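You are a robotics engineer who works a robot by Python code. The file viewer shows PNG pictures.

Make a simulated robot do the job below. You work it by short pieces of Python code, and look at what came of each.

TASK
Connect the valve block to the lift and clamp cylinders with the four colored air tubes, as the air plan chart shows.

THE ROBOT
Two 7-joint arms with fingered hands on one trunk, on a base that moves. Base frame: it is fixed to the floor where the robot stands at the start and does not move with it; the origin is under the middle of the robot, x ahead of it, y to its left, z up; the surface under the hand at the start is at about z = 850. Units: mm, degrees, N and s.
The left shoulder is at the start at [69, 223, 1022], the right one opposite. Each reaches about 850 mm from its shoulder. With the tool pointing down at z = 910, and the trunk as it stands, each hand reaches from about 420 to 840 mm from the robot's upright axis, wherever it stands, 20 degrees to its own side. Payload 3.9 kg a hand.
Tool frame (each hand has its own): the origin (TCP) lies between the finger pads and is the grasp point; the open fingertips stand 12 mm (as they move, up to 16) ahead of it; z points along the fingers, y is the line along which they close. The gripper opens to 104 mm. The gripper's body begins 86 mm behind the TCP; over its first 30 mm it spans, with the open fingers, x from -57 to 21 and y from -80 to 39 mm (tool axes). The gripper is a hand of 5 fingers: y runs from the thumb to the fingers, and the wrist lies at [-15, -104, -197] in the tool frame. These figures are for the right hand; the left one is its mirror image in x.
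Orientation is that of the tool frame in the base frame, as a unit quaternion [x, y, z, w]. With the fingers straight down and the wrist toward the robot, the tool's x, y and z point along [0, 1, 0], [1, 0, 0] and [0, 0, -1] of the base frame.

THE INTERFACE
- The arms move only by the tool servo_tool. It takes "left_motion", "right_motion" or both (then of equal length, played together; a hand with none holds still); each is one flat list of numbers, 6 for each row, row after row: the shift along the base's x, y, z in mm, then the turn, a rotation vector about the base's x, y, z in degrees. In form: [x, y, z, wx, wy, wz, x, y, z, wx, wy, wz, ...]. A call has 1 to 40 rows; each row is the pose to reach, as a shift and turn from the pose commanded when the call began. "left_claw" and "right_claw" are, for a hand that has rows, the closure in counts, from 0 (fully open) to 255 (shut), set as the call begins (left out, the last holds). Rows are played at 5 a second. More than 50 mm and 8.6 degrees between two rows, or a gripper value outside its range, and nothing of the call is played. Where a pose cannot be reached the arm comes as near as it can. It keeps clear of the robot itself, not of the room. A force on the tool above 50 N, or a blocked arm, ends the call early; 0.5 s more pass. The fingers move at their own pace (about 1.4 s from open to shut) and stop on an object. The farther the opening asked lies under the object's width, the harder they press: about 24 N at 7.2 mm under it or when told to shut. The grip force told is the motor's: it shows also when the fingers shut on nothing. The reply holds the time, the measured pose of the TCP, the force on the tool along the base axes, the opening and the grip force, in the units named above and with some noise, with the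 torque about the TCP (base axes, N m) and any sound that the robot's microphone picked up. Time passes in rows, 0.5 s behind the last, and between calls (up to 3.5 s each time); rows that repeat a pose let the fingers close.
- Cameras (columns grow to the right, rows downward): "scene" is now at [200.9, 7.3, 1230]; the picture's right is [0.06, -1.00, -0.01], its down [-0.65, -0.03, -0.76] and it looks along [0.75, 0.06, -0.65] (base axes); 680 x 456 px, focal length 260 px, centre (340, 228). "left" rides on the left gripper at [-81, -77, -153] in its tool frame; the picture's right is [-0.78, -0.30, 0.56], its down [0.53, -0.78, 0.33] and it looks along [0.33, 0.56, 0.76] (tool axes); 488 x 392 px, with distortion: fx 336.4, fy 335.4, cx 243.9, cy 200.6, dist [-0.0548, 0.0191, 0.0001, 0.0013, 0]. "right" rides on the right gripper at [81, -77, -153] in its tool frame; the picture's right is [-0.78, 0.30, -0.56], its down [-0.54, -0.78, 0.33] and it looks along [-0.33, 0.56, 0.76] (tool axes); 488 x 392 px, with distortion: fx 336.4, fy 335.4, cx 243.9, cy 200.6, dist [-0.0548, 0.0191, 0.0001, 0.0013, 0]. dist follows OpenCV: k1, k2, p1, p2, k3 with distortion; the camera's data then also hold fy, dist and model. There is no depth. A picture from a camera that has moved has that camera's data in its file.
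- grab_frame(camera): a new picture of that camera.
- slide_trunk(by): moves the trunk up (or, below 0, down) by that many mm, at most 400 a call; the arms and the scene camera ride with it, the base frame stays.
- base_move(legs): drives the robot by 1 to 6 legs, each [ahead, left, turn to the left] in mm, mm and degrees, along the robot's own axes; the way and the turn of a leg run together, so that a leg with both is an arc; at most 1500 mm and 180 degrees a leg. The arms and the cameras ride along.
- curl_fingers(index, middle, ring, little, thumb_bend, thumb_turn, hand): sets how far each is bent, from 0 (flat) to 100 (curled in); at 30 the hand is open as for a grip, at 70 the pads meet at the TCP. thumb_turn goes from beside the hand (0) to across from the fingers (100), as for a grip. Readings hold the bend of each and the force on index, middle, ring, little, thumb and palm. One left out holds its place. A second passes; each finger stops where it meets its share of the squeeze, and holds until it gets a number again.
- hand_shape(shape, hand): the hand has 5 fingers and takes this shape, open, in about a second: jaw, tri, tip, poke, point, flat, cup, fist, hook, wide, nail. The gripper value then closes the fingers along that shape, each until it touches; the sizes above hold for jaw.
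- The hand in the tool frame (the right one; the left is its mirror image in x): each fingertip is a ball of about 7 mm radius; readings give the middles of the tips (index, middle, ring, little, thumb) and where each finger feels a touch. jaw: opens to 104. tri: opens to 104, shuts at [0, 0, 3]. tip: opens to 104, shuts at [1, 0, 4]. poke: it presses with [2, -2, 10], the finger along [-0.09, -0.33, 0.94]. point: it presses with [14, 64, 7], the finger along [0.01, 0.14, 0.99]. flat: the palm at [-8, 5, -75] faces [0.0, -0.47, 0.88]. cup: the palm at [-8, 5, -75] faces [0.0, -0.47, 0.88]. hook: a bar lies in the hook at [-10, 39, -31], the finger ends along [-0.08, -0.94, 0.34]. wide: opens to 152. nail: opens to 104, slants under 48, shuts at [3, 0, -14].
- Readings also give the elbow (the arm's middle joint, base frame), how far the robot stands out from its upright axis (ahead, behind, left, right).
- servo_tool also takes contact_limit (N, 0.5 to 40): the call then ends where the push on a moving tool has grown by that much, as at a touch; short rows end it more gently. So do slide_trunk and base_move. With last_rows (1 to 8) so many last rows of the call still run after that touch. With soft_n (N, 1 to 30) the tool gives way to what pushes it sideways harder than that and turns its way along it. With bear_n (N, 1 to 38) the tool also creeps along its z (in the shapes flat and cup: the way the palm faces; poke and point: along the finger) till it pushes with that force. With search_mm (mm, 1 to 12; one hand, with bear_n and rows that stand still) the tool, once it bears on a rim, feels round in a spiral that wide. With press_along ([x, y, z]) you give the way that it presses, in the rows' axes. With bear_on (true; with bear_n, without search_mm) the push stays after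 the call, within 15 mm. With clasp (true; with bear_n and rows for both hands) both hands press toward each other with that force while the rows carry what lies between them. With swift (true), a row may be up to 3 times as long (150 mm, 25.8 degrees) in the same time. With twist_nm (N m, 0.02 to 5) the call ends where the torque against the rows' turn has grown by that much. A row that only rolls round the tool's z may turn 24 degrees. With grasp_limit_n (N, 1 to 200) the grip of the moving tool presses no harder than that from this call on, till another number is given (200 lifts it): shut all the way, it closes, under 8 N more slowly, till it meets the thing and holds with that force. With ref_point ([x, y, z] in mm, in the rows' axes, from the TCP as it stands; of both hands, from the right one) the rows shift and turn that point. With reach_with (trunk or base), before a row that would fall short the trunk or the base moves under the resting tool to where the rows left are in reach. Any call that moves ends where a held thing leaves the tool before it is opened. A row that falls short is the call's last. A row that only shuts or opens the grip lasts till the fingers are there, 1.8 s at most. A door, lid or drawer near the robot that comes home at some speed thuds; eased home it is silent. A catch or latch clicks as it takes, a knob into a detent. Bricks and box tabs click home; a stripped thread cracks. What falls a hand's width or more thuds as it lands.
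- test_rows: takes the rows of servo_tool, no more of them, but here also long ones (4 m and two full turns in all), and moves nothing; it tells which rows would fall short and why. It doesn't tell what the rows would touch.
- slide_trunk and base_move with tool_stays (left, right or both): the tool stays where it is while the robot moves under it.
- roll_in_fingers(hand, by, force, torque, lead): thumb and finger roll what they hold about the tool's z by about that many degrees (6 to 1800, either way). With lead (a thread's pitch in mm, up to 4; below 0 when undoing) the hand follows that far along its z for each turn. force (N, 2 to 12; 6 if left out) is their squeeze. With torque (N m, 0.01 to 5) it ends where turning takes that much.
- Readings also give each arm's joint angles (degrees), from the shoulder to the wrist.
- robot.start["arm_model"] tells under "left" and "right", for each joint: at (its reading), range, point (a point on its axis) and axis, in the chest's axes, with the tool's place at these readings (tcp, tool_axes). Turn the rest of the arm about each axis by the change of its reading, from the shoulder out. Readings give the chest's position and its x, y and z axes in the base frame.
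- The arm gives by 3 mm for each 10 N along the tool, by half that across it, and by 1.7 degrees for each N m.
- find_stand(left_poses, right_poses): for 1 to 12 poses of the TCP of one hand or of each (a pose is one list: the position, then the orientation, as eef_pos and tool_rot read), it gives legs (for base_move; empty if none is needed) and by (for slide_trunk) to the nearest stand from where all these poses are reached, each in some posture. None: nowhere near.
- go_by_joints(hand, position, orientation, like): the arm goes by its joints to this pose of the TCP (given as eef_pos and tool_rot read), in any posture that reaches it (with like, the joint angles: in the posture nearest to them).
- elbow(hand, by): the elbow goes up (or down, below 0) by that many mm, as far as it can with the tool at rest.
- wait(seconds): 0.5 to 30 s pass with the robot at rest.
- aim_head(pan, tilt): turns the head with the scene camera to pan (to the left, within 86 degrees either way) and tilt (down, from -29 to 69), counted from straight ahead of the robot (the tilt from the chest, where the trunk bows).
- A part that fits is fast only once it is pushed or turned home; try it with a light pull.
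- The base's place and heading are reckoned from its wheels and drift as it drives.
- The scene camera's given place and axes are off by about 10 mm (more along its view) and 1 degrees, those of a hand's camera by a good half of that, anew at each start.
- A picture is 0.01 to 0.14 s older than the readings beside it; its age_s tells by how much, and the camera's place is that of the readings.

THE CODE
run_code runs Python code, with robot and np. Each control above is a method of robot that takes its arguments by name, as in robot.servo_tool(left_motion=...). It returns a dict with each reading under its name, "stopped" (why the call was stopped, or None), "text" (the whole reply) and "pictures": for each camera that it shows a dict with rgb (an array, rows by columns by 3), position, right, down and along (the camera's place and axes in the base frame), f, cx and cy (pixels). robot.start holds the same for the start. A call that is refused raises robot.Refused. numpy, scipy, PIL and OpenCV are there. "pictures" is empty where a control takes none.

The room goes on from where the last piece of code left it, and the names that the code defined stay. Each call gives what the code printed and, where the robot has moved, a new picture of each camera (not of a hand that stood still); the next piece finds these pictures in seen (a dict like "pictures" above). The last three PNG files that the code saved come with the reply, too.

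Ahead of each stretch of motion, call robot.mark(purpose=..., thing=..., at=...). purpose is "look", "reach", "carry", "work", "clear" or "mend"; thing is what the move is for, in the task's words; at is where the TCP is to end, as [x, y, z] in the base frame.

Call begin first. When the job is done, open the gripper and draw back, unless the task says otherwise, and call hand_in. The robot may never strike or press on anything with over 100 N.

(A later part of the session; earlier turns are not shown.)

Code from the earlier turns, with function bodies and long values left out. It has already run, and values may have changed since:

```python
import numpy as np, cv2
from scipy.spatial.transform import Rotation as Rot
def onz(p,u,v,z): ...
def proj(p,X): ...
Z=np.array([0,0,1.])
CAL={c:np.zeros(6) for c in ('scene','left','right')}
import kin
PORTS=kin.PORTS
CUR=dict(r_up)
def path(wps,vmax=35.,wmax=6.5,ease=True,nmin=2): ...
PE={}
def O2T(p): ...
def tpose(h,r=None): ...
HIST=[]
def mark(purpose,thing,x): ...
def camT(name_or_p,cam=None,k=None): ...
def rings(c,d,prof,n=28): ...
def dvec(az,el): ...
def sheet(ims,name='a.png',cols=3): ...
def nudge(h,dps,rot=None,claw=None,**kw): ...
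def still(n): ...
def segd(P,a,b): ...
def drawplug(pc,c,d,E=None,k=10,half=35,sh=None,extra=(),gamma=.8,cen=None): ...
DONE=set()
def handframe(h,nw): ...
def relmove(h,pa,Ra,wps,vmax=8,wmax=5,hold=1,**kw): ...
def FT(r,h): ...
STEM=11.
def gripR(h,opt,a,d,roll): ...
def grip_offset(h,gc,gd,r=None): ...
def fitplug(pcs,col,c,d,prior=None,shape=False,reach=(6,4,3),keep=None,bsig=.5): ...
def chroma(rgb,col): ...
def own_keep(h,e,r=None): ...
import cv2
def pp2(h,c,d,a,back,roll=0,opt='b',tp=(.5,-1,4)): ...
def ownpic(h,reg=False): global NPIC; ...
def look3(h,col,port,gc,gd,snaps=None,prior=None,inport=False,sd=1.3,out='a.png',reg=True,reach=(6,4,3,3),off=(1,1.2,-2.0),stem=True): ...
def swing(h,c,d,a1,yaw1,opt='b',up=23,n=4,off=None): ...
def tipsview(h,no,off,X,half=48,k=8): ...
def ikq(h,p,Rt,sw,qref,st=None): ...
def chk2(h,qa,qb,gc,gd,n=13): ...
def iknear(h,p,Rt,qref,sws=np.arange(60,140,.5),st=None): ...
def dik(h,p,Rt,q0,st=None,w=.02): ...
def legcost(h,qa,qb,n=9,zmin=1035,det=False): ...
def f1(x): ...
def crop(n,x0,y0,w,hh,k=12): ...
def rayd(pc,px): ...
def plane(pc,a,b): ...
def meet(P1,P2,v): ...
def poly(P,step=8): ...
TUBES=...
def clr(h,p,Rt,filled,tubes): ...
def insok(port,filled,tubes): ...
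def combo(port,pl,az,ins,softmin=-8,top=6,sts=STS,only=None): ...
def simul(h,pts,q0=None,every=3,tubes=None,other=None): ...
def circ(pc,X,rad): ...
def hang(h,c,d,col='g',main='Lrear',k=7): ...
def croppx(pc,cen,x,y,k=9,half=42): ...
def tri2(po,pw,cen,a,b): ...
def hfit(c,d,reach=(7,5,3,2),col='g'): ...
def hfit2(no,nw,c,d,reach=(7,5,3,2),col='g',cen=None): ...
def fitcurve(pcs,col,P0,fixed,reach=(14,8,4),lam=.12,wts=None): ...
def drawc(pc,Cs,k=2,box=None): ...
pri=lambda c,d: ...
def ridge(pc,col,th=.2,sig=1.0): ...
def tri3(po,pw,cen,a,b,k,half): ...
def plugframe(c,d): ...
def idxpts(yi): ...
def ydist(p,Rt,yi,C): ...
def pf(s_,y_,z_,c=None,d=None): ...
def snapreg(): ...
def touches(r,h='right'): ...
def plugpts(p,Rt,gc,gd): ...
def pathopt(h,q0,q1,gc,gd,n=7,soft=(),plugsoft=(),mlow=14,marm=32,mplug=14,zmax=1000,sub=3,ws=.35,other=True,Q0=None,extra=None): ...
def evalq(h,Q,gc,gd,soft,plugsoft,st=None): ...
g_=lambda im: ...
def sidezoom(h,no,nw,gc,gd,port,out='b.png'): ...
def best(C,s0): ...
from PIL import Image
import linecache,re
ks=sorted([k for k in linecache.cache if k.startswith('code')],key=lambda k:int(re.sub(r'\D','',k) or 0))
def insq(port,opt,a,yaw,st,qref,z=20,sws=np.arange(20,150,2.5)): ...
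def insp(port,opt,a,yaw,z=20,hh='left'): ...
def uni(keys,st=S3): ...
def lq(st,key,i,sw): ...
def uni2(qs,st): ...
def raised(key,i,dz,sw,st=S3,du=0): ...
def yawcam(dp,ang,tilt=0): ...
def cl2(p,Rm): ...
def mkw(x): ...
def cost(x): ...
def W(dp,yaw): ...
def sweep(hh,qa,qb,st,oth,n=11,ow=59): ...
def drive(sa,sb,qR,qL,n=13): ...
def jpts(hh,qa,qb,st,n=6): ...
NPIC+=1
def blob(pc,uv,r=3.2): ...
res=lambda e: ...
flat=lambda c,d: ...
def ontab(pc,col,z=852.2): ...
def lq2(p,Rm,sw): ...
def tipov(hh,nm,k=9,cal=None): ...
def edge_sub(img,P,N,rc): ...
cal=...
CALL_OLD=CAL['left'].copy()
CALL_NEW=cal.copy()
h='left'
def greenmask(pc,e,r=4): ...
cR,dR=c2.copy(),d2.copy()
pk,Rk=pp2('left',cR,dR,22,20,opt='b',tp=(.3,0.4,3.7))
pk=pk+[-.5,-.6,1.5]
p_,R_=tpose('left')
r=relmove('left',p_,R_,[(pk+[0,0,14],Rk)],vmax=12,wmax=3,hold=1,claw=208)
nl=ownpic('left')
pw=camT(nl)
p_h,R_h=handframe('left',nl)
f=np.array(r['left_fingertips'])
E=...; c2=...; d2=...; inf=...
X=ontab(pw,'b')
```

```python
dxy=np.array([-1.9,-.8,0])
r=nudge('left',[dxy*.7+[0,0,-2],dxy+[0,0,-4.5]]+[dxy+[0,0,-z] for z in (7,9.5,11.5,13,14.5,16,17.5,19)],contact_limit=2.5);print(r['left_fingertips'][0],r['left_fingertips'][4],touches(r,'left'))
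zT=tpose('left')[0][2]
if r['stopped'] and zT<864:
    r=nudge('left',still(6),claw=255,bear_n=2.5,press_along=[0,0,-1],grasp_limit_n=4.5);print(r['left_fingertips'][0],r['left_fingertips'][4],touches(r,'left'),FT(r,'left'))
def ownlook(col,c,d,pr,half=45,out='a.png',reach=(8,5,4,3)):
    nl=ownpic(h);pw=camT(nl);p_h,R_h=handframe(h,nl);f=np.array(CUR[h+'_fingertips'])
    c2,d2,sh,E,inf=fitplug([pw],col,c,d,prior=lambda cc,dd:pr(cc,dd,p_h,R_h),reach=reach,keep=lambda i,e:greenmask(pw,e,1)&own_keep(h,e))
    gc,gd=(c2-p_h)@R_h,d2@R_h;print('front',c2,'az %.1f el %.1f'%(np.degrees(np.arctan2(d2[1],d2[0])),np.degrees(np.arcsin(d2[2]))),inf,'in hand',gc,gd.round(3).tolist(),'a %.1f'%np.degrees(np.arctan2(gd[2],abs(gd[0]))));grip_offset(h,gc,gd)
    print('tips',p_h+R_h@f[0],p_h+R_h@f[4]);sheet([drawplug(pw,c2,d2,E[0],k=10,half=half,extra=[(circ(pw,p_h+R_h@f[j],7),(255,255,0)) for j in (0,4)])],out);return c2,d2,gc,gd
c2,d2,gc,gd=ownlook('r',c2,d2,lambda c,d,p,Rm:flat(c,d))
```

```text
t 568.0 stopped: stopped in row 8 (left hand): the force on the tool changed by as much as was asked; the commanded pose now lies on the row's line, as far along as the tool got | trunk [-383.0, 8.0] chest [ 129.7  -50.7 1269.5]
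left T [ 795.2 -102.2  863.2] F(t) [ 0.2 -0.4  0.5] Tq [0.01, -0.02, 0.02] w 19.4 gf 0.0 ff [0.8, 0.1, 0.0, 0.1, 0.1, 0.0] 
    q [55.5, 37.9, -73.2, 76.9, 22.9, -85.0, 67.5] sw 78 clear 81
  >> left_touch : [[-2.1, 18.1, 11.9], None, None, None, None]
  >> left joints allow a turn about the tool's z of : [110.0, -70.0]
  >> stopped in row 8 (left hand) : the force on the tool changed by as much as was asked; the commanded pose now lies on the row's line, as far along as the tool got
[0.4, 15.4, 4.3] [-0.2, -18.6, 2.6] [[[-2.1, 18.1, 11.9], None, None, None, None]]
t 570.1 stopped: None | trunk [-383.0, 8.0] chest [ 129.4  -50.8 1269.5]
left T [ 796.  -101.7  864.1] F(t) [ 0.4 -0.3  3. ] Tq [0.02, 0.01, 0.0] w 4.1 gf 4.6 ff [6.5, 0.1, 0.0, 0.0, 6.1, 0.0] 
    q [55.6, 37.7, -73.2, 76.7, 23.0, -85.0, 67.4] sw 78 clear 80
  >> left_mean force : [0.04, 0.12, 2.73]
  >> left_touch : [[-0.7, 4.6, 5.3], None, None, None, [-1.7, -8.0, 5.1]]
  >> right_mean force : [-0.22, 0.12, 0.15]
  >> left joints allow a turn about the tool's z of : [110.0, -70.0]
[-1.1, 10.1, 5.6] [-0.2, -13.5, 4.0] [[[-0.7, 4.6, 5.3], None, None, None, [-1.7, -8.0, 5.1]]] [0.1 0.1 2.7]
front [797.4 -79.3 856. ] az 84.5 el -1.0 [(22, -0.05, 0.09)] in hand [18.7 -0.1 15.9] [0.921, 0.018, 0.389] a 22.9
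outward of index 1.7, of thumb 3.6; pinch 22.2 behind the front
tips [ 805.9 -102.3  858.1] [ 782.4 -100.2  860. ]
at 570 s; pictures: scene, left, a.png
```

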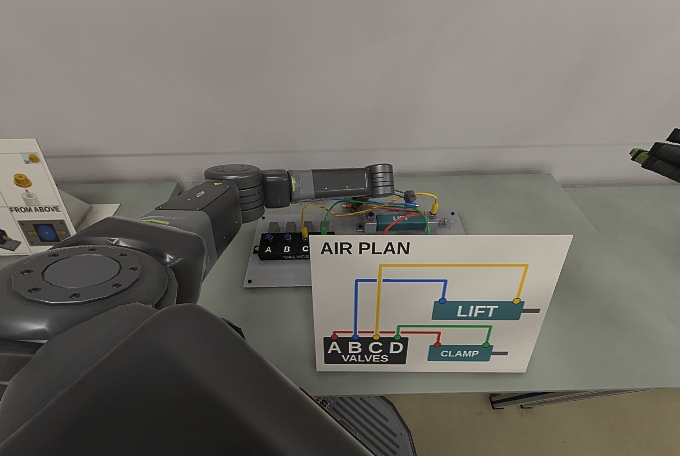

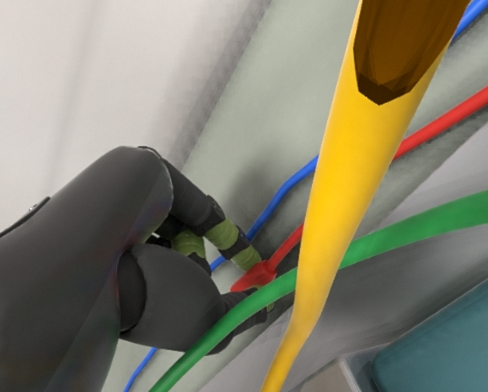

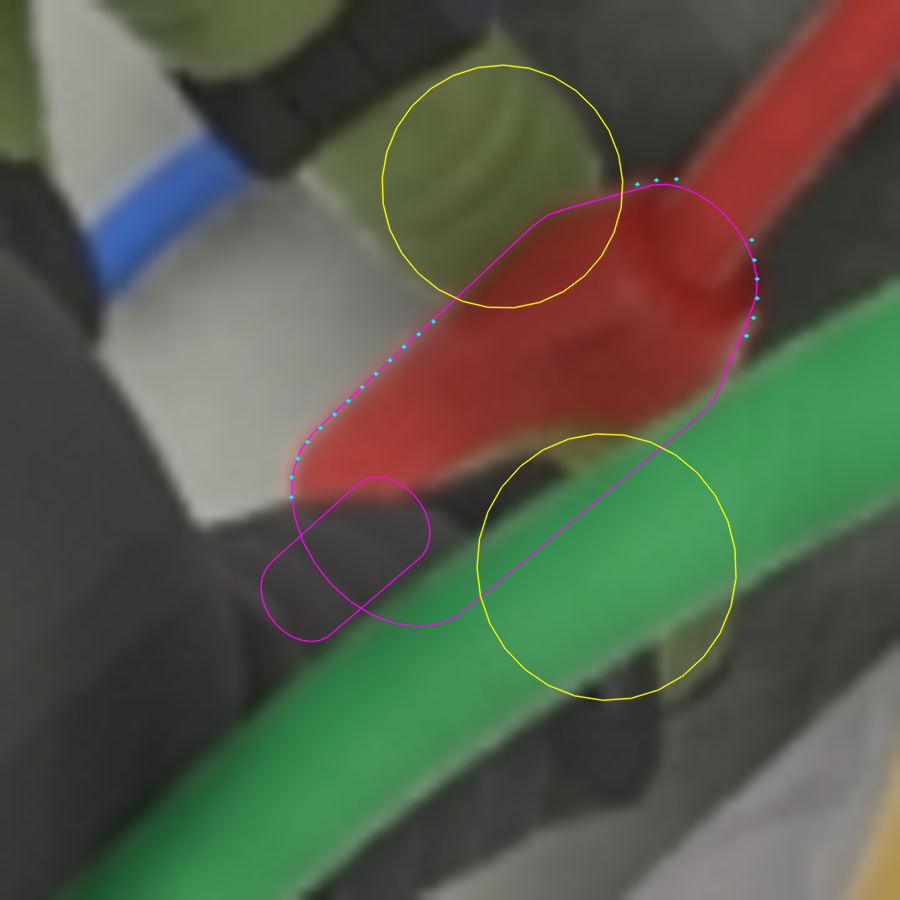

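```python
def edge_move(X0,X1,rv,lift=11,vias=None,vmax=9,wmax=3.5,**kw):
    p_,R_=tpose(h);dR=Rot.from_rotvec(np.radians(rv));w=[]
    for X,t in ((X0+[0,0,lift*.65],.15),((X0+X1)/2*[1,1,0]+[0,0,X1[2]+4],.7),(X1+[0,0,2],.97),(X1,1)):
        Rm=Rot.from_rotvec(dR.as_rotvec()*t).as_matrix();w.append((X+Rm@(p_-X0),Rm@R_))
    return relmove(h,p_,R_,w,vmax=vmax,wmax=wmax,hold=0,**kw)
X0=c2-22*d2;X1=np.array([767,-96,867.5])
rv=np.degrees((Rot.from_rotvec(dvec(91,0)*np.radians(11))*Rot.from_euler('z',6.5,degrees=True)).as_rotvec())
mark('carry','red tube plug, seated in the pinch on the plate edge',X1+[0,0,4])
r=edge_move(X0,X1,rv);print(r['left_fingertips'][0],r['left_fingertips'][4],touches(r,h))
if touches(r,h) and touches(r,h)[0][0] and touches(r,h)[0][4]:
    r=nudge(h,still(7),bear_n=6,press_along=[0,0,-1],grasp_limit_n=2);print(r['left_fingertips'][0],r['left_fingertips'][4],touches(r,h),FT(r,h))
c2,d2,gc,gd=ownlook('r',np.array([767,-74,865.2]),dvec(91,0),lambda c,d,p,Rm:[((c-13*d)[2]-865.2)/.2,(d[2])/.02],reach=(10,6,4,3))
```

```text
t 571.8 stopped: None | trunk [-383.0, 8.0] chest [ 129.8  -50.8 1269.5]
left T [769.  -95.9 873.1] F(t) [0.  0.3 0. ] Tq [-0.02, 0.0, -0.02] w 3.9 gf 3.2 ff [4.0, 0.0, 0.0, 0.0, 3.8, 0.0] 
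    q [56.4, 37.0, -68.7, 75.2, 33.1, -92.7, 64.7] sw 74 clear 78
  >> left_touch : [[-0.6, 4.7, 6.2], None, None, None, [0.1, -8.0, 5.9]]
  >> left joints allow a turn about the tool's z of : [110.0, -60.0]
[-1.1, 10.1, 5.6] [1.4, -13.5, 3.2] [[[-0.6, 4.7, 6.2], None, None, None, [0.1, -8.0, 5.9]]]
t 573.5 stopped: None | trunk [-383.0, 8.0] chest [ 129.2  -51.  1268.4]
left T [769.  -96.9 871.2] F(t) [0.8 1.1 5.8] Tq [-0.04, 0.03, 0.03] w 2.6 gf 1.6 ff [3.8, 0.0, 0.0, 0.1, 5.6, 0.1] 
    q [56.3, 36.6, -68.7, 74.6, 32.8, -92.3, 64.7] sw 74 clear 76
  >> left_mean force : [0.27, 0.13, 4.41]
  >> left_touch : [[-0.9, 4.0, 6.3], None, None, None, [0.1, -9.1, 4.6]]
  >> right_mean force : [0.06, -0.13, -0.06]
  >> left joints allow a turn about the tool's z of : [110.0, -60.0]
[-1.3, 8.5, 4.2] [1.3, -13.5, 4.3] [[[-0.9, 4.0, 6.3], None, None, None, [0.1, -9.1, 4.6]]] [0.3 0.  4.4]
front [767.6 -76.1 865.2] az 89.5 el -0.1 [(27, -0.23, 0.06)] in hand [17.5 -1.5 13.4] [0.93, 0.045, 0.364] a 21.4
outward of index 1.7, of thumb 2.6; pinch 19.7 behind the front
tips [778.5 -96.6 864.9] [756.9 -94.9 869.8]
at 574 s; pictures: scene, left, a.png
```

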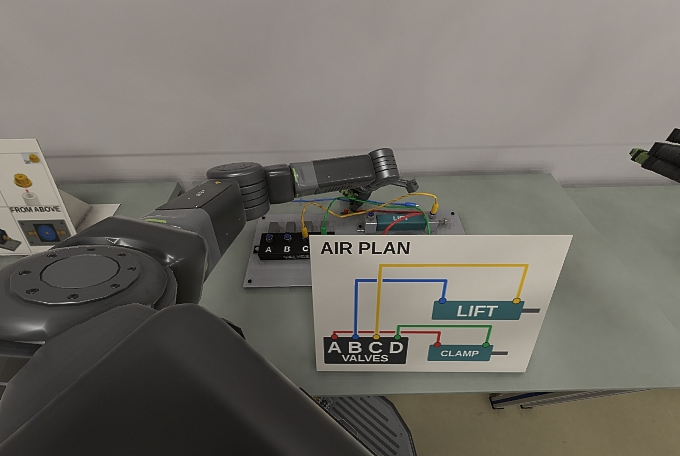

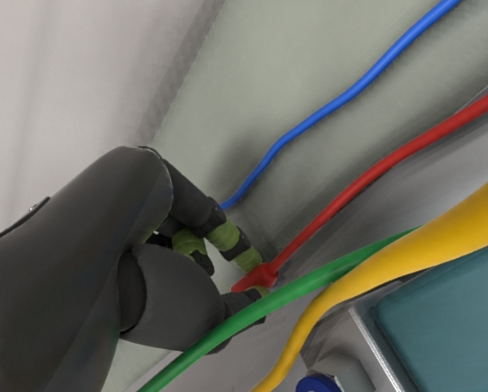

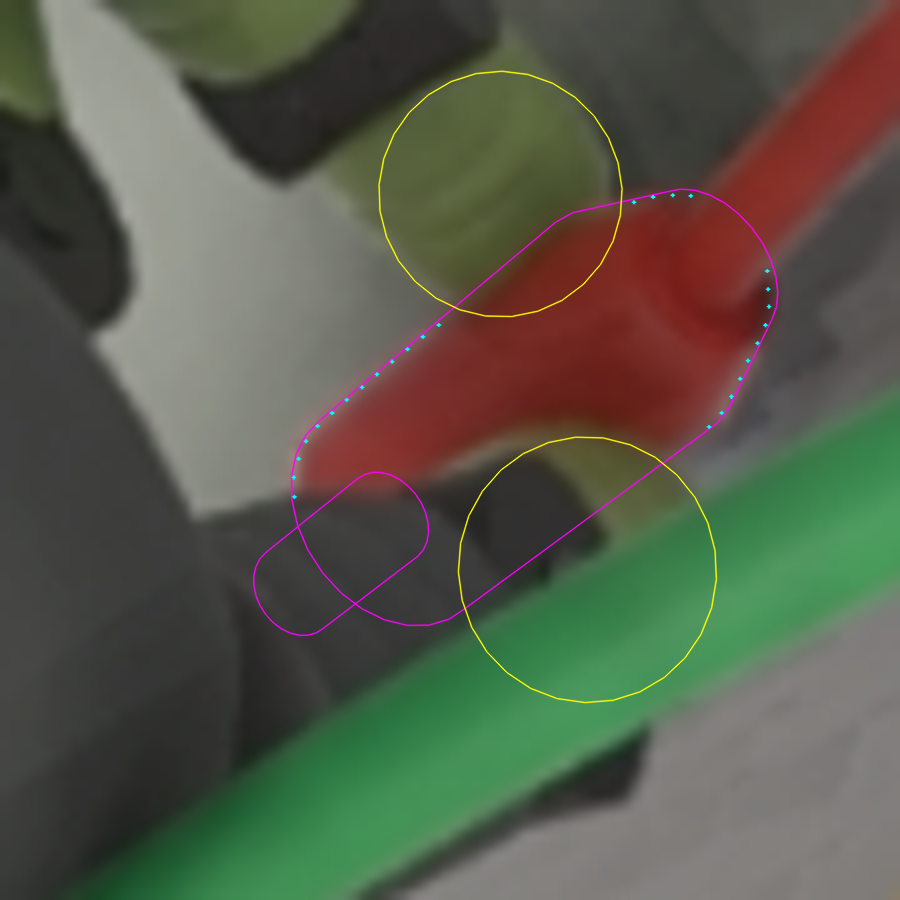

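```python
pw=camT(f'w{NPIC}');print('edge',[onz(pw,u,v,858.2).round(1).tolist() for u,v in ((455,108),(487,87))])
mark('mend','red tube plug, pinch nearer its middle',tpose(h)[0]-[2,0,3])
rv=dvec(91,0)*2
r=nudge(h,[[-.8,0,1.0],[-1.6,0,1.2]],[rv*.5,rv])
r=nudge(h,still(7),claw=214,bear_n=2,press_along=[0,0,-1]);print(r['left_fingertips'][0],r['left_fingertips'][4],touches(r,h),FT(r,h))
c2,d2,gc,gd=ownlook('r',c2-[1.6,0,0],d2,lambda c,d,p,Rm:[((c-13*d)[2]-865.2)/.2,(d[2])/.02],reach=(10,6,4,3))
```

```text
edge [[772.6, -220.6, 858.2], [771.0, -231.8, 858.2]]
t 574.4 stopped: None | trunk [-383.0, 8.0] chest [ 130.1  -51.  1268.6]
left T [767.3 -96.6 871. ] F(t) [1.4 0.2 4.2] Tq [-0.02, -0.01, 0.02] w 2.2 gf 2.4 ff [5.0, 0.0, 0.1, 0.1, 4.1, 0.0] 
    q [56.6, 36.4, -68.1, 73.6, 34.6, -92.7, 62.8] sw 74 clear 75
  >> left_touch : [[-1.1, 4.4, 5.6], None, None, None, [-0.2, -8.3, 4.1]]
  >> left joints allow a turn about the tool's z of : [100.0, -60.0]
t 576.5 stopped: None | trunk [-383.0, 8.0] chest [ 130.3  -51.1 1268.6]
left T [765.6 -96.5 866.1] F(t) [0.6 0.1 1. ] Tq [-0.01, 0.01, 0.01] w 18.5 gf 0.1 ff [0.4, 0.0, 0.0, 0.0, 0.1, 0.1] 
    q [56.1, 36.2, -68.2, 73.3, 34.5, -92.1, 62.9] sw 74 clear 74
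  >> left_mean force : [0.18, 0.3, 0.06]
  >> left_touch : [[-3.9, 16.6, 11.9], None, None, None, None]
  >> right_mean force : [-0.02, -0.05, -0.13]
  >> left joints allow a turn about the tool's z of : [100.0, -60.0]
[-0.6, 15.8, 4.0] [-0.6, -17.0, 2.8] [[[-3.9, 16.6, 11.9], None, None, None, None]] [0.3 0.2 0.1]
front [766.8 -71.6 865.2] az 92.0 el 0.2 [(42, -0.42, 0.35)] in hand [22.9  0.7 10.6] [0.927, -0.003, 0.375] a 22.0
outward of index -2.7, of thumb -1.6; pinch 24.5 behind the front
tips [781.6 -95.4 859.2] [750.  -96.9 867.6]
at 576 s; pictures: scene, left, a.png
```

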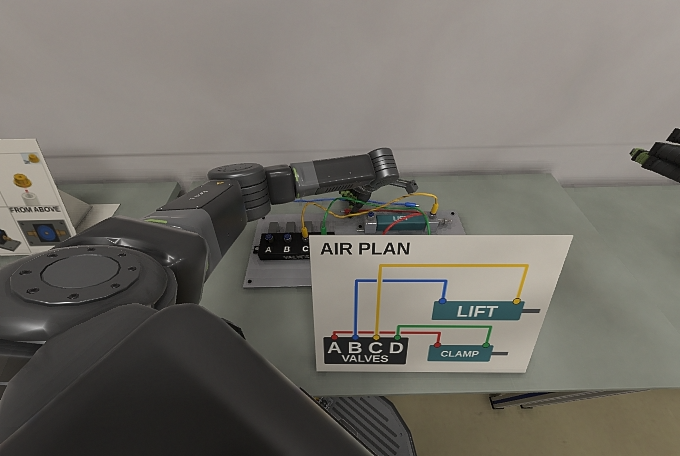

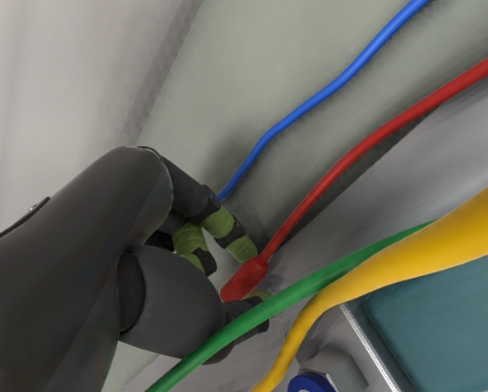

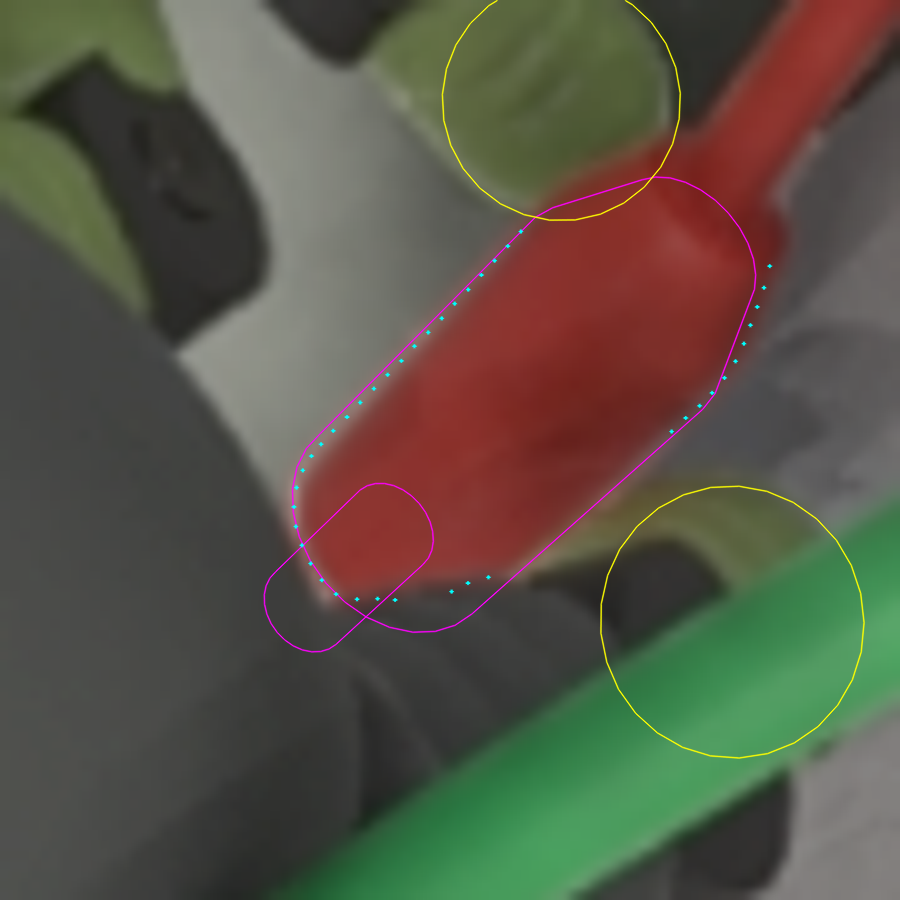

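```python
nl=f'w{NPIC}';PE[nl]=np.zeros(6);pw=camT(nl);pw['position']=pw['position']-[0,0,1.5];p_h,R_h=handframe(h,nl);p_h=p_h-[0,0,1.5];f=np.array(CUR[h+'_fingertips']);ims=[]
def kp(i,e):
    a_=np.array(croppx(camT(nl),c2-13*d2,330,590,k=10,half=45));b_=np.array(croppx(camT(nl),c2-13*d2,640,480,k=10,half=45));return segd(e,a_,b_)>2.6
for zf in (865.2,863,867.5):
    c3,d3,sh,E,inf=fitplug([pw],'r',c2+[0,-1,0],dvec(92,-10),prior=lambda c,d:[(c[2]-zf)/.2],reach=(8,6,4,3,3),keep=kp);gc,gd=(c3-p_h)@R_h,d3@R_h
    print(zf,c3,'az %.1f el %.1f'%(np.degrees(np.arctan2(d3[1],d3[0])),np.degrees(np.arcsin(d3[2]))),inf,gc,gd.round(2).tolist());grip_offset(h,gc,gd)
    ims.append(drawplug(pw,c3,d3,E[0],k=7,half=45))
print('tips',p_h+R_h@f[0],p_h+R_h@f[4]);sheet(ims,'a.png')
Image.fromarray(g_(pw['rgb'])).crop((200,130,440,392)).resize((1200,1310),Image.LANCZOS).save('b.png')
```

```text
865.2 [765.5 -72.1 865.2] az 97.9 el 10.1 [(37, -0.19, 0.1)] [22.9 -0.9  9.4] [0.96, -0.14, 0.23]
outward of index -0.2, of thumb 1.0; pinch 24.1 behind the front
863 [766.3 -69.3 863. ] az 97.6 el 10.3 [(39, -0.11, 0.21)] [24.8  0.5 12.2] [0.96, -0.14, 0.23]
outward of index 2.3, of thumb 3.4; pinch 26.3 behind the front
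867.5 [764.8 -75.1 867.5] az 97.6 el 9.0 [(37, -0.35, 0.07)] [21.  -2.2  6.4] [0.96, -0.13, 0.25]
outward of index -3.0, of thumb -1.9; pinch 21.7 behind the front
tips [781.6 -95.4 857.7] [750.  -96.9 866.1]
at 576 s; pictures: a.png, b.png
```

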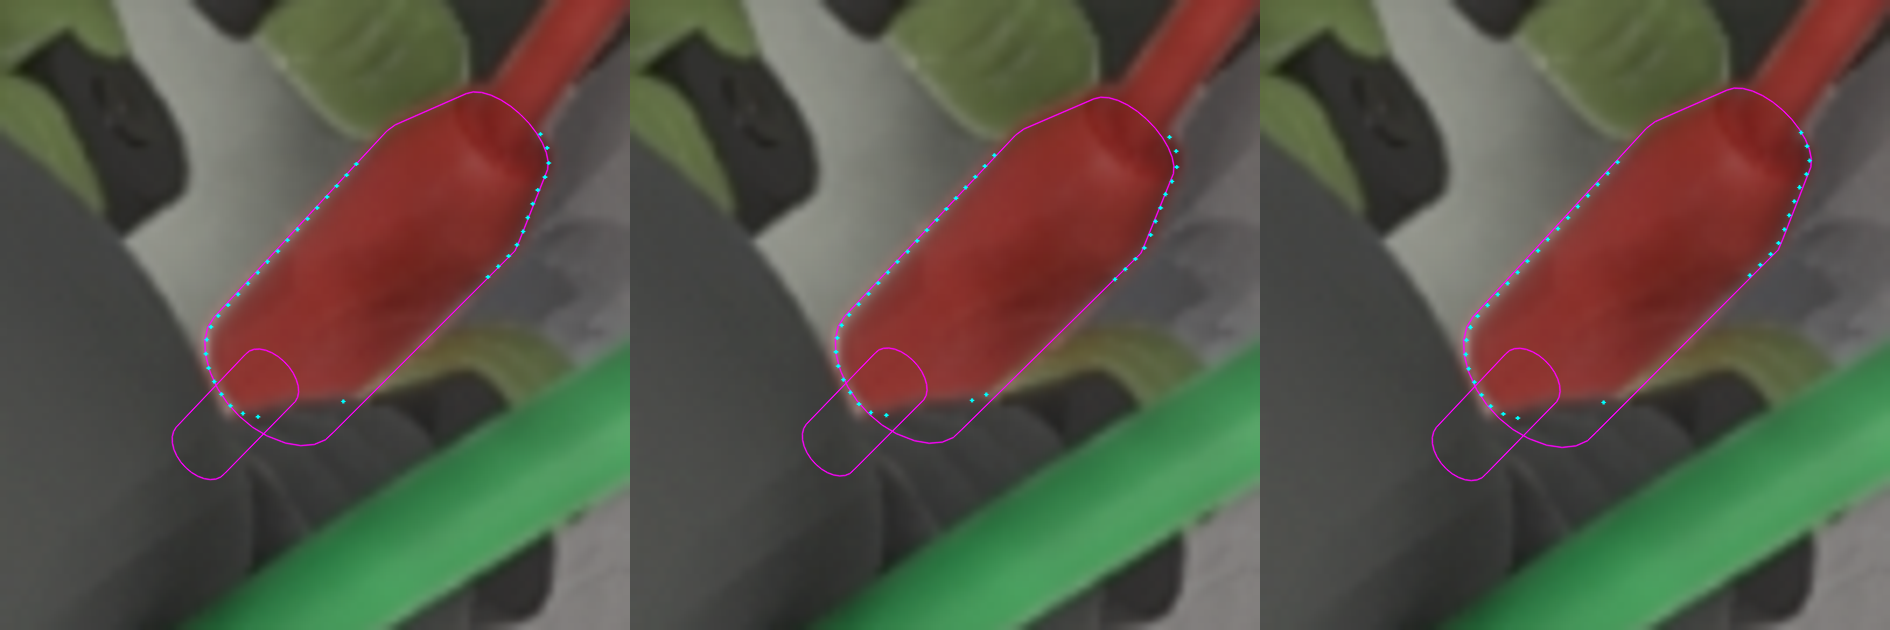

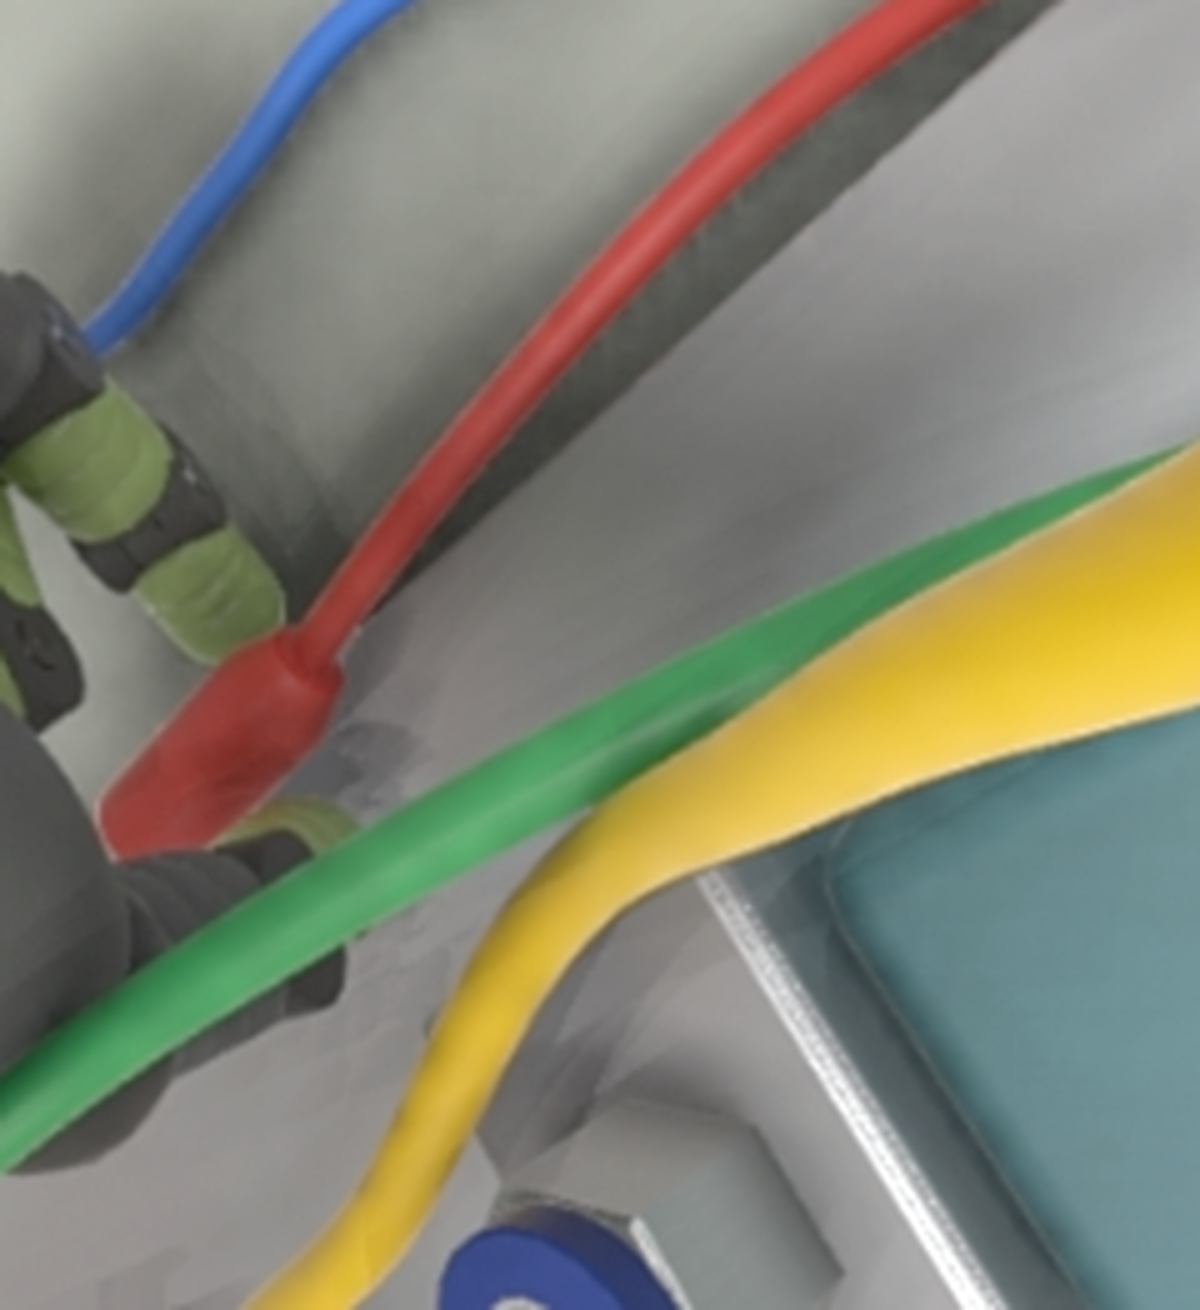

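```python
for r_ in HIST[-7:]:
    t_=touches(r_,'left')
    if t_ and t_[0][0] and t_[0][0][2]>10: p_,R_=tpose('left',r_);print('touch z',(p_+R_@np.array(t_[0][0])).round(1))
for dz in (-1,-2.5):
    pw=camT(nl);pw['position']=pw['position']+[0,0,dz];p_h,R_h=handframe(h,nl);p_h=p_h+[0,0,dz]
    P_=np.array([[200+x/5-.4,130+y/5-.4] for x,y in ((1000,55),(900,147),(800,237),(700,326),(600,415),(500,503),(430,565))]);Q,G=edge_sub(pw['rgb'].astype(float),P_,np.tile([.665,.747],(7,1)),2.5)
    Eg=np.array([onz(pw,*q,858.2) for q in Q]);k_=np.polyfit(Eg[:,1],Eg[:,0],1);ue=lambda v:np.polyval(k_,v);print('dz',dz,'edge u at -85: %.1f slope %.3f'%(ue(-85),k_[0]))
    def pr(c,d):
        X=c-np.linspace(1,26,26)[:,None]*d;dd=np.hypot(np.maximum(X[:,0]-ue(X[:,1]),0),X[:,2]-858.2);return [(dd.min()-6.9)/.1]
    c3,d3,sh,E,inf=fitplug([pw],'r',[765,-73,866.5],dvec(98,9),prior=pr,reach=(6,4,3,3),keep=kp);gc,gd=(c3-p_h)@R_h,d3@R_h
    print(c3,'az %.1f el %.1f'%(np.degrees(np.arctan2(d3[1],d3[0])),np.degrees(np.arcsin(d3[2]))),inf,gc,gd.round(2).tolist(),'at 21',gc-21*gd,c3-21*d3);grip_offset(h,gc,gd);print('tips',p_h+R_h@f[0],p_h+R_h@f[4])
    print('ring',(proj(pw,rings(np.array(PORTS['Lrear']),Z,[(0,7)],24))[:,1].min()-130+.5)*5,(proj(pw,np.array(PORTS['Lrear']))[0]-[200,130]+.5)*5)
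```

```text
touch z [ 813.4 -101.2  851.3]
touch z [778.9 -95.2 850.2]
dz -1 edge u at -85: 769.2 slope -0.013
[764.6 -75.8 868.5] az 97.0 el 7.4 [(37, -0.4, 0.07)] [20.4 -2.5  5.7] [0.95, -0.12, 0.27] at 21 [ 0.4 -0.  -0. ] [767.2 -96.5 865.7]
outward of index -4.1, of thumb -2.9; pinch 20.9 behind the front
tips [781.6 -95.4 858.2] [750.  -96.9 866.6]
ring 1252.2622640646878 [ 547.8 1375. ]
dz -2.5 edge u at -85: 768.7 slope -0.013
[764.3 -77.4 868.2] az 96.8 el 6.9 [(38, -0.52, 0.07)] [19.4 -3.2  4.1] [0.95, -0.11, 0.28] at 21 [-0.6 -0.8 -1.9] [766.7 -98.1 865.7]
outward of index -5.5, of thumb -4.4; pinch 19.5 behind the front
tips [781.6 -95.4 856.7] [750.  -96.9 865.1]
ring 1263.2520422044913 [ 532.5 1387.4]
at 576 s; pictures: none, as the robot has not moved
```

```python
r=nudge(h,[[1.0,.6,.3],[1.6,1.0,.4]]+[[1.6,1.0,.4]]*3,claw=255,grasp_limit_n=6);print(r['left_fingertips'][0],r['left_fingertips'][4],touches(r,h),FT(r,h))
def ypri(gd0,s_=21,sx=.2):
    f=np.array(CUR[h+'_fingertips']);ym=(f[0][1]+f[4][1])/2+.6
    return lambda c,d,p,Rm:[(((c-s_*d-p)@Rm)[1]-ym)/.3,((d@Rm)[1])/.03,((d@Rm)[2]-gd0[2])/sx]
c2,d2,gc,gd=ownlook('r',np.array([766,-75,867.]),dvec(92,5),ypri(gd),reach=(10,6,4,3))
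```

```text
t 577.9 stopped: None | trunk [-383.0, 8.0] chest [ 130.3  -51.1 1268.6]
left T [767.6 -95.5 866.9] F(t) [-0.2  0.5  0.3] Tq [0.01, 0.02, -0.03] w 8.1 gf 2.7 ff [3.3, 0.0, 0.0, 0.1, 4.0, 0.0] 
    q [56.2, 36.3, -68.1, 73.0, 34.5, -91.9, 62.6] sw 74 clear 74
  >> left_mean force : [0.47, 0.08, 0.94]
  >> left_touch : [[-1.5, 6.4, 1.9], None, None, None, [0.4, -8.3, 4.1]]
  >> right_mean force : [0.05, 0.05, -0.1]
  >> left joints allow a turn about the tool's z of : [100.0, -60.0]
[-0.6, 11.1, 4.4] [0.4, -12.4, 2.6] [[[-1.5, 6.4, 1.9], None, None, None, [0.4, -8.3, 4.1]]] [ 0.5 -0.1  0.9]
front [768.6 -75.4 869.1] az 90.8 el 5.4 [(26, -0.25, 0.07)] in hand [20.4 -0.1  5.7] [0.959, -0.002, 0.285] a 16.5
outward of index -4.7, of thumb -2.7; pinch 20.3 behind the front
tips [778.6 -95.  860.1] [756.2 -95.5 867.4]
at 578 s; pictures: scene, left, a.png
```

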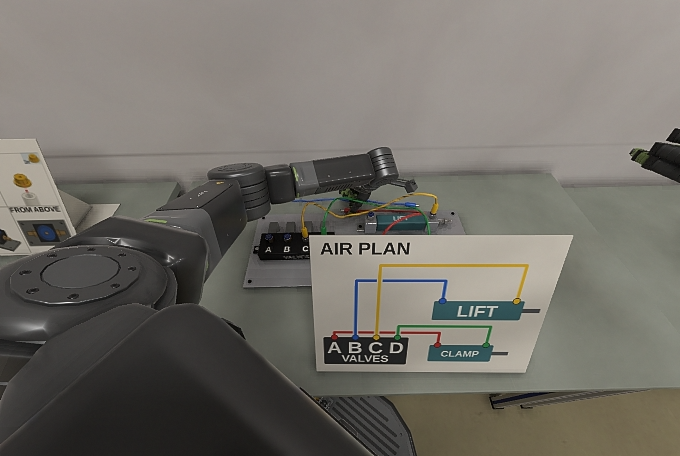

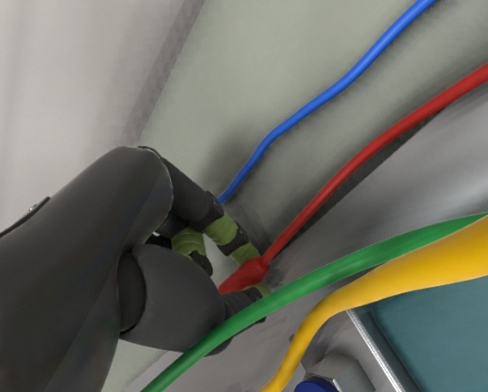

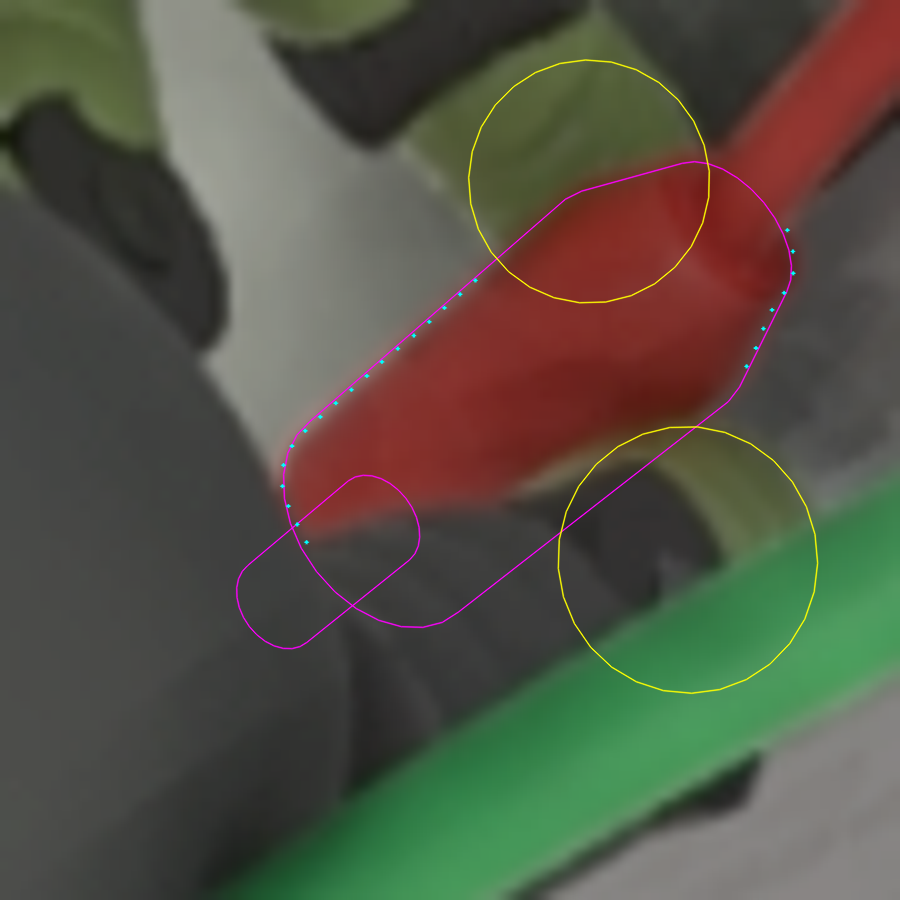

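```python
gc=np.array([20.2,-.4,7.0]);gd=np.array([.959,0,.285]);p0,R0=tpose(h);pin=gc-20*gd
def held_pose(X,az,el,roll=0):
    Rm=gripR(h,'b',np.degrees(np.arctan2(gd[2],gd[0])),dvec(az,el),roll);return np.array(X,float)-Rm@pin,Rm
for yaw in (265,280):
    Ri=kin.insR(h,gd,yaw);pH=np.array(PORTS['A'])+[0,0,STEM+16]-Ri@gc
    wp=[held_pose([772,-90,900],91,3,13),held_pose([782,-55,965],91,0,10),held_pose([765,20,1000],95,-12,5),held_pose([725,85,1000],98,-40,0),held_pose([672,122,985],95,-72,0),(pH,Ri)]
    pts=path([(p0,R0)]+wp,24,6);o=simul(h,pts,every=2,tubes=[TUBES['y'],TUBES['g']])
for a_ in (0,5,10,15):
    print(a_,[(yaw,round(clr(h,*insp('A','b',a_,yaw,z=25),sorted(DONE),[])[1]),round(clr(h,*insp('A','b',a_,yaw,z=19),sorted(DONE),[])[1])) for yaw in (250,260,270,280,290)])
```

```text
x y z | q1..q7 | sw arm big low soft other
[[ 769.1  -95.   877.3   56.9   36.9  -67.4   73.7   35.2  -92.4   62.2   73.4   77.1  119.2   19.9  -29.   304.7]
 [ 775.7  -86.1  919.    58.9   41.2  -65.    79.7   37.4  -95.    61.8   73.    96.6  113.    56.5   -1.4  307. ]
 [ 782.2  -63.   958.9   60.1   47.2  -62.7   86.7   39.3  -96.7   61.3   73.5  119.2  107.6  102.1    5.5  311.2]
 [ 778.2  -25.9  986.3   57.5   57.1  -58.7   97.2   42.3  -94.5   65.4   75.5  139.5  112.9  111.7   39.4  330. ]
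 [ 766.4   16.6 1001.1   52.5   69.2  -55.3  107.4   45.9  -87.5   71.7   80.9  150.6  126.5  110.7   57.8  330. ]
 [ 752.1   48.3 1001.4   45.6   83.7  -55.6  115.5   48.8  -69.2   82.3   92.1  151.7  143.1   99.5   56.9  330. ]
 [ 734.7   74.1 1001.6   42.2   97.1  -62.5  121.3   44.8  -48.    96.6  105.7  159.   161.2   94.3   63.1  330. ]
 [ 716.5   93.7 1001.    45.5  105.8  -75.9  123.5   31.   -28.4  114.3  115.9  181.1  161.3   94.1   72.3  330. ]
 [ 696.7  111.2  996.4   67.   111.3 -102.2  121.9   13.   -12.5  128.8  116.9  208.8  177.    97.    83.8  330. ]
 [ 677.1  121.7  988.9   91.9  118.9 -126.1  118.     7.9    0.8  128.1  110.4  192.4  198.5   84.6   92.   330. ]
 [ 659.9  123.2  976.6  103.3  122.4 -138.3  110.6    8.6   17.   125.3  108.7  154.6  224.1   62.2   94.1  330. ]
 [ 646.5  123.6  959.2  112.6  122.9 -149.3  101.6    9.7   31.7  123.6  109.4  108.3  235.3   37.1   93.9  330. ]
 [ 643.8  123.6  955.3  114.7  122.9 -151.8   99.6    9.9   34.8  123.3  109.6   98.1  236.3   31.7   93.7  330. ]]
rows 24 min [ 77.1 107.6  19.9 -29.  304.7] limit margin [ 55.3  24.1  -4.8  20.5 115.2  18.3  42.4]
   x y z | q1..q7 | sw arm big low soft other
[[ 769.1  -95.   877.1   56.9   36.9  -67.5   73.7   35.2  -92.4   62.3   73.4   77.   119.2   19.8  -29.2  304.7]
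 [ 775.6  -86.3  918.3   58.8   41.2  -65.    79.6   37.4  -94.9   61.8   73.    96.2  113.1   55.8   -1.9  306.8]
 [ 782.1  -63.9  957.8   60.1   47.   -62.7   86.4   39.3  -96.7   61.3   73.4  118.4  107.6  100.7    4.5  310.8]
 [ 778.6  -27.7  985.4   57.7   56.6  -58.8   96.7   42.1  -94.7   65.1   75.3  139.   112.5  111.7   37.8  330. ]
 [ 767.3   14.  1000.8   52.9   68.4  -55.5  106.8   45.7  -88.2   71.2   80.3  150.   125.4  111.7   58.1  330. ]
 [ 753.3   46.1 1001.4   46.    82.6  -55.3  115.    48.7  -70.8   81.4   91.1  151.6  141.7  100.1   56.6  330. ]
 [ 736.3   72.1 1001.6   42.2   96.   -61.5  120.9   45.6  -49.8   95.1  104.5  157.9  160.1   94.5   62.4  330. ]
 [ 718.6   91.7 1001.2   44.6  105.1  -74.1  123.5   32.8  -30.4  112.5  115.1  177.9  160.4   93.9   71.2  330. ]
 [ 699.4  109.3  997.2   63.3  110.5  -98.4  122.1   14.7  -14.2  127.9  117.4  210.4  174.9   96.7   82.5  330. ]
 [ 679.9  120.9  990.1   89.3  117.8 -123.7  118.6    8.    -0.9  128.6  111.2  194.7  195.8   87.1   91.3  330. ]
 [ 661.6  123.2  978.3  106.5  126.9 -139.2  115.2    7.6    8.6  124.8  104.   158.1  210.5   65.2   92.4  330. ]
 [ 646.6  123.7  959.6  116.9  135.6 -148.5  111.     7.5   16.4  121.7   98.1  108.8  222.1   38.9   93.4  330. ]
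 [ 643.6  123.7  955.3  118.7  137.3 -150.   110.     7.5   18.1  121.2   97.1   98.1  222.    33.4   93.8  330. ]]
rows 24 min [ 77.  107.6  19.8 -29.2 304.7] limit margin [ 51.3   9.7  -3.   20.5 115.3  18.3  42.2]
0 [(250, -4, -5), (260, 0, -5), (270, 2, -4), (280, 3, -2), (290, 4, 0)]
5 [(250, -1, -2), (260, 4, -2), (270, 5, -1), (280, 7, 2), (290, 8, 4)]
10 [(250, 3, 2), (260, 8, 2), (270, 9, 3), (280, 10, 5), (290, 12, 7)]
15 [(250, 8, 5), (260, 11, 5), (270, 12, 7), (280, 14, 9), (290, 15, 11)]
at 578 s; pictures: none, as the robot has not moved
```

```python
wp1=[held_pose([772,-90,900],91,3,13),held_pose([782,-58,962],91,0,10),held_pose([778,-15,1003],93,-5,6)]
pts1=path([(p0,R0)]+wp1,22,5);o=simul(h,pts1,every=0,tubes=[TUBES['y'],TUBES['g']]);qm=o[-1,3:10];print(qm)
print('t x y z cam | az el | low big arm soft plug plugsoft other')
for yaw,sw,X,el in ((275,60,[678,98,985],-72),(275,80,[678,98,985],-72),(280,70,[675,100,990],-75)):
    pe,Re=held_pose(X,yaw-180,el,0);qe=lq2(pe,Re,sw);Q=np.linspace(qm,qe,9);print(yaw,sw,qe);print(evalq(h,Q,gc,gd,[TUBES['y'],TUBES['g']],[TUBES['y'],TUBES['g']]).round())
    Ri=kin.insR(h,gd,yaw);pH=np.array(PORTS['A'])+[0,0,STEM+16]-Ri@gc;o=simul(h,path([(pe,Re),(pH,Ri),(pH-[0,0,30],Ri)],15,5),q0=qe,every=0);print(o[-1])
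```

```text
rows 10 min [ 76.4 107.4  18.4 -30.5 304.6] limit margin [110.   59.7  79.5  44.1 121.8  18.3 106.3]
[ 58.3  59.2 -58.   99.9  42.2 -95.8  65.7]
t x y z cam | az el | low big arm soft plug plugsoft other
275 60 [-39.8  33.1  43.2 118.1  78.5 -40.7  34.2]
[[ 779.  -16. 1004.  721. -129. 1145.   93.   -5.  121.  114.  144.   54.  122.   59.  330.]
 [ 739.  -65.  973.  688. -140. 1139.   86.  -16.   84.  149.  122.   -2.   74.   14.  314.]
 [ 703.  -99.  956.  665. -135. 1137.   84.  -28.   68.  138.  108.   -1.   47.   13.  311.]
 [ 676. -116.  949.  651. -113. 1137.   84.  -40.   47.  125.  101.   -7.   39.   29.  327.]
 [ 662. -114.  950.  645.  -76. 1135.   88.  -51.   41.  119.  105.  -14.   45.   43.  330.]
 [ 660.  -90.  954.  641.  -25. 1131.   94.  -61.   20.  123.  120.   -6.   39.   40.  330.]
 [ 667.  -45.  960.  633.   37. 1127.   99.  -68.   11.  124.  117.   -4.   12.    7.  330.]
 [ 675.   20.  968.  618.  105. 1128.  101.  -72.   17.  146.  126.   -9.   14.   -2.  330.]
 [ 678.   99.  985.  595.  172. 1139.   95.  -72.   72.  186.  149.   69.   51.   60.  330.]]
rows 9 min [ 68.1 188.8   9.2  72.  330. ] limit margin [ 25.4  38.2  99.8  26.2  55.9  64.7 140.4]
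[643.7 123.7 925.3 -32.6  15.2  46.  101.6 108.1 -50.3  -2.8  49.5  68.1 237.5   9.2  96.9 330. ]
275 80 [-54.   45.5  40.9 118.1  83.3 -23.2  39.5]
[[ 779.  -16. 1004.  721. -129. 1145.   93.   -5.  121.  114.  144.   54.  122.   59.  330.]
 [ 738.  -55.  961.  690. -131. 1127.   87.  -16.   73.  150.  124.   -2.   62.   26.  327.]
 [ 700.  -80.  934.  667. -117. 1117.   86.  -28.   47.  134.  112.    1.   22.   -4.  330.]
 [ 672.  -91.  922.  652.  -90. 1110.   88.  -40.   30.  122.  110.  -12.   16.   21.  330.]
 [ 656.  -85.  920.  643.  -49. 1106.   93.  -51.   15.  122.  117.  -19.   13.   33.  330.]
 [ 653.  -60.  926.  635.    1. 1104.   99.  -60.   -2.  119.  117.  -13.    2.   27.  330.]
 [ 659.  -19.  937.  626.   59. 1107.  105.  -66.   -2.  126.  112.    2.   -1.   -4.  330.]
 [ 669.   36.  956.  612.  118. 1118.  104.  -71.   12.  151.  135.    6.   12.   -2.  330.]
 [ 678.   99.  985.  595.  172. 1139.   95.  -72.   72.  186.  173.   69.   51.   60.  330.]]
rows 9 min [ 68.1 188.8   9.2  72.  330. ] limit margin [ 12.1  43.1 104.   26.2  47.9  71.4 137.3]
[643.7 123.7 925.3 -37.5  20.1  41.4 101.6 116.1 -43.6  -6.6  58.6  68.1 237.5   9.2  96.9 330. ]
280 70 [-48.1  36.5  41.4 120.8  74.8 -28.   44.7]
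[[ 779.  -16. 1004.  721. -129. 1145.   93.   -5.  121.  114.  144.   54.  122.   59.  330.]
 [ 738.  -65.  966.  687. -139. 1133.   87.  -17.   80.  151.  120.   -8.   67.   21.  317.]
 [ 700.  -99.  944.  663. -132. 1127.   85.  -29.   60.  130.  104.    5.   38.    4.  316.]
 [ 672. -115.  936.  648. -108. 1124.   87.  -42.   39.  114.   97.  -19.   33.   28.  330.]
 [ 657. -111.  936.  640.  -69. 1120.   93.  -53.   29.  109.  101.  -11.   42.   41.  330.]
 [ 656.  -86.  942.  633.  -17. 1116.  101.  -62.    7.  115.  117.  -21.   27.   39.  330.]
 [ 662.  -40.  951.  624.   45. 1116.  109.  -69.   -1.  118.  114.   -5.    4.    5.  330.]
 [ 671.   25.  965.  607.  111. 1122.  111.  -74.   13.  143.  132.   -5.    9.   -6.  330.]
 [ 675.  101.  990.  584.  174. 1140.  100.  -75.   72.  183.  172.   71.   53.   62.  330.]]
rows 8 min [ 68.1 186.   10.3  74.1 330. ] limit margin [ 17.   38.3 103.1  23.5  53.8  74.2 131.2]
[643.6 123.7 925.3 -36.8  15.3  42.8 104.9 110.2 -40.8  -2.6  54.7  68.1 230.9  10.3  95.6 330. ]
at 578 s; pictures: none, as the robot has not moved
```

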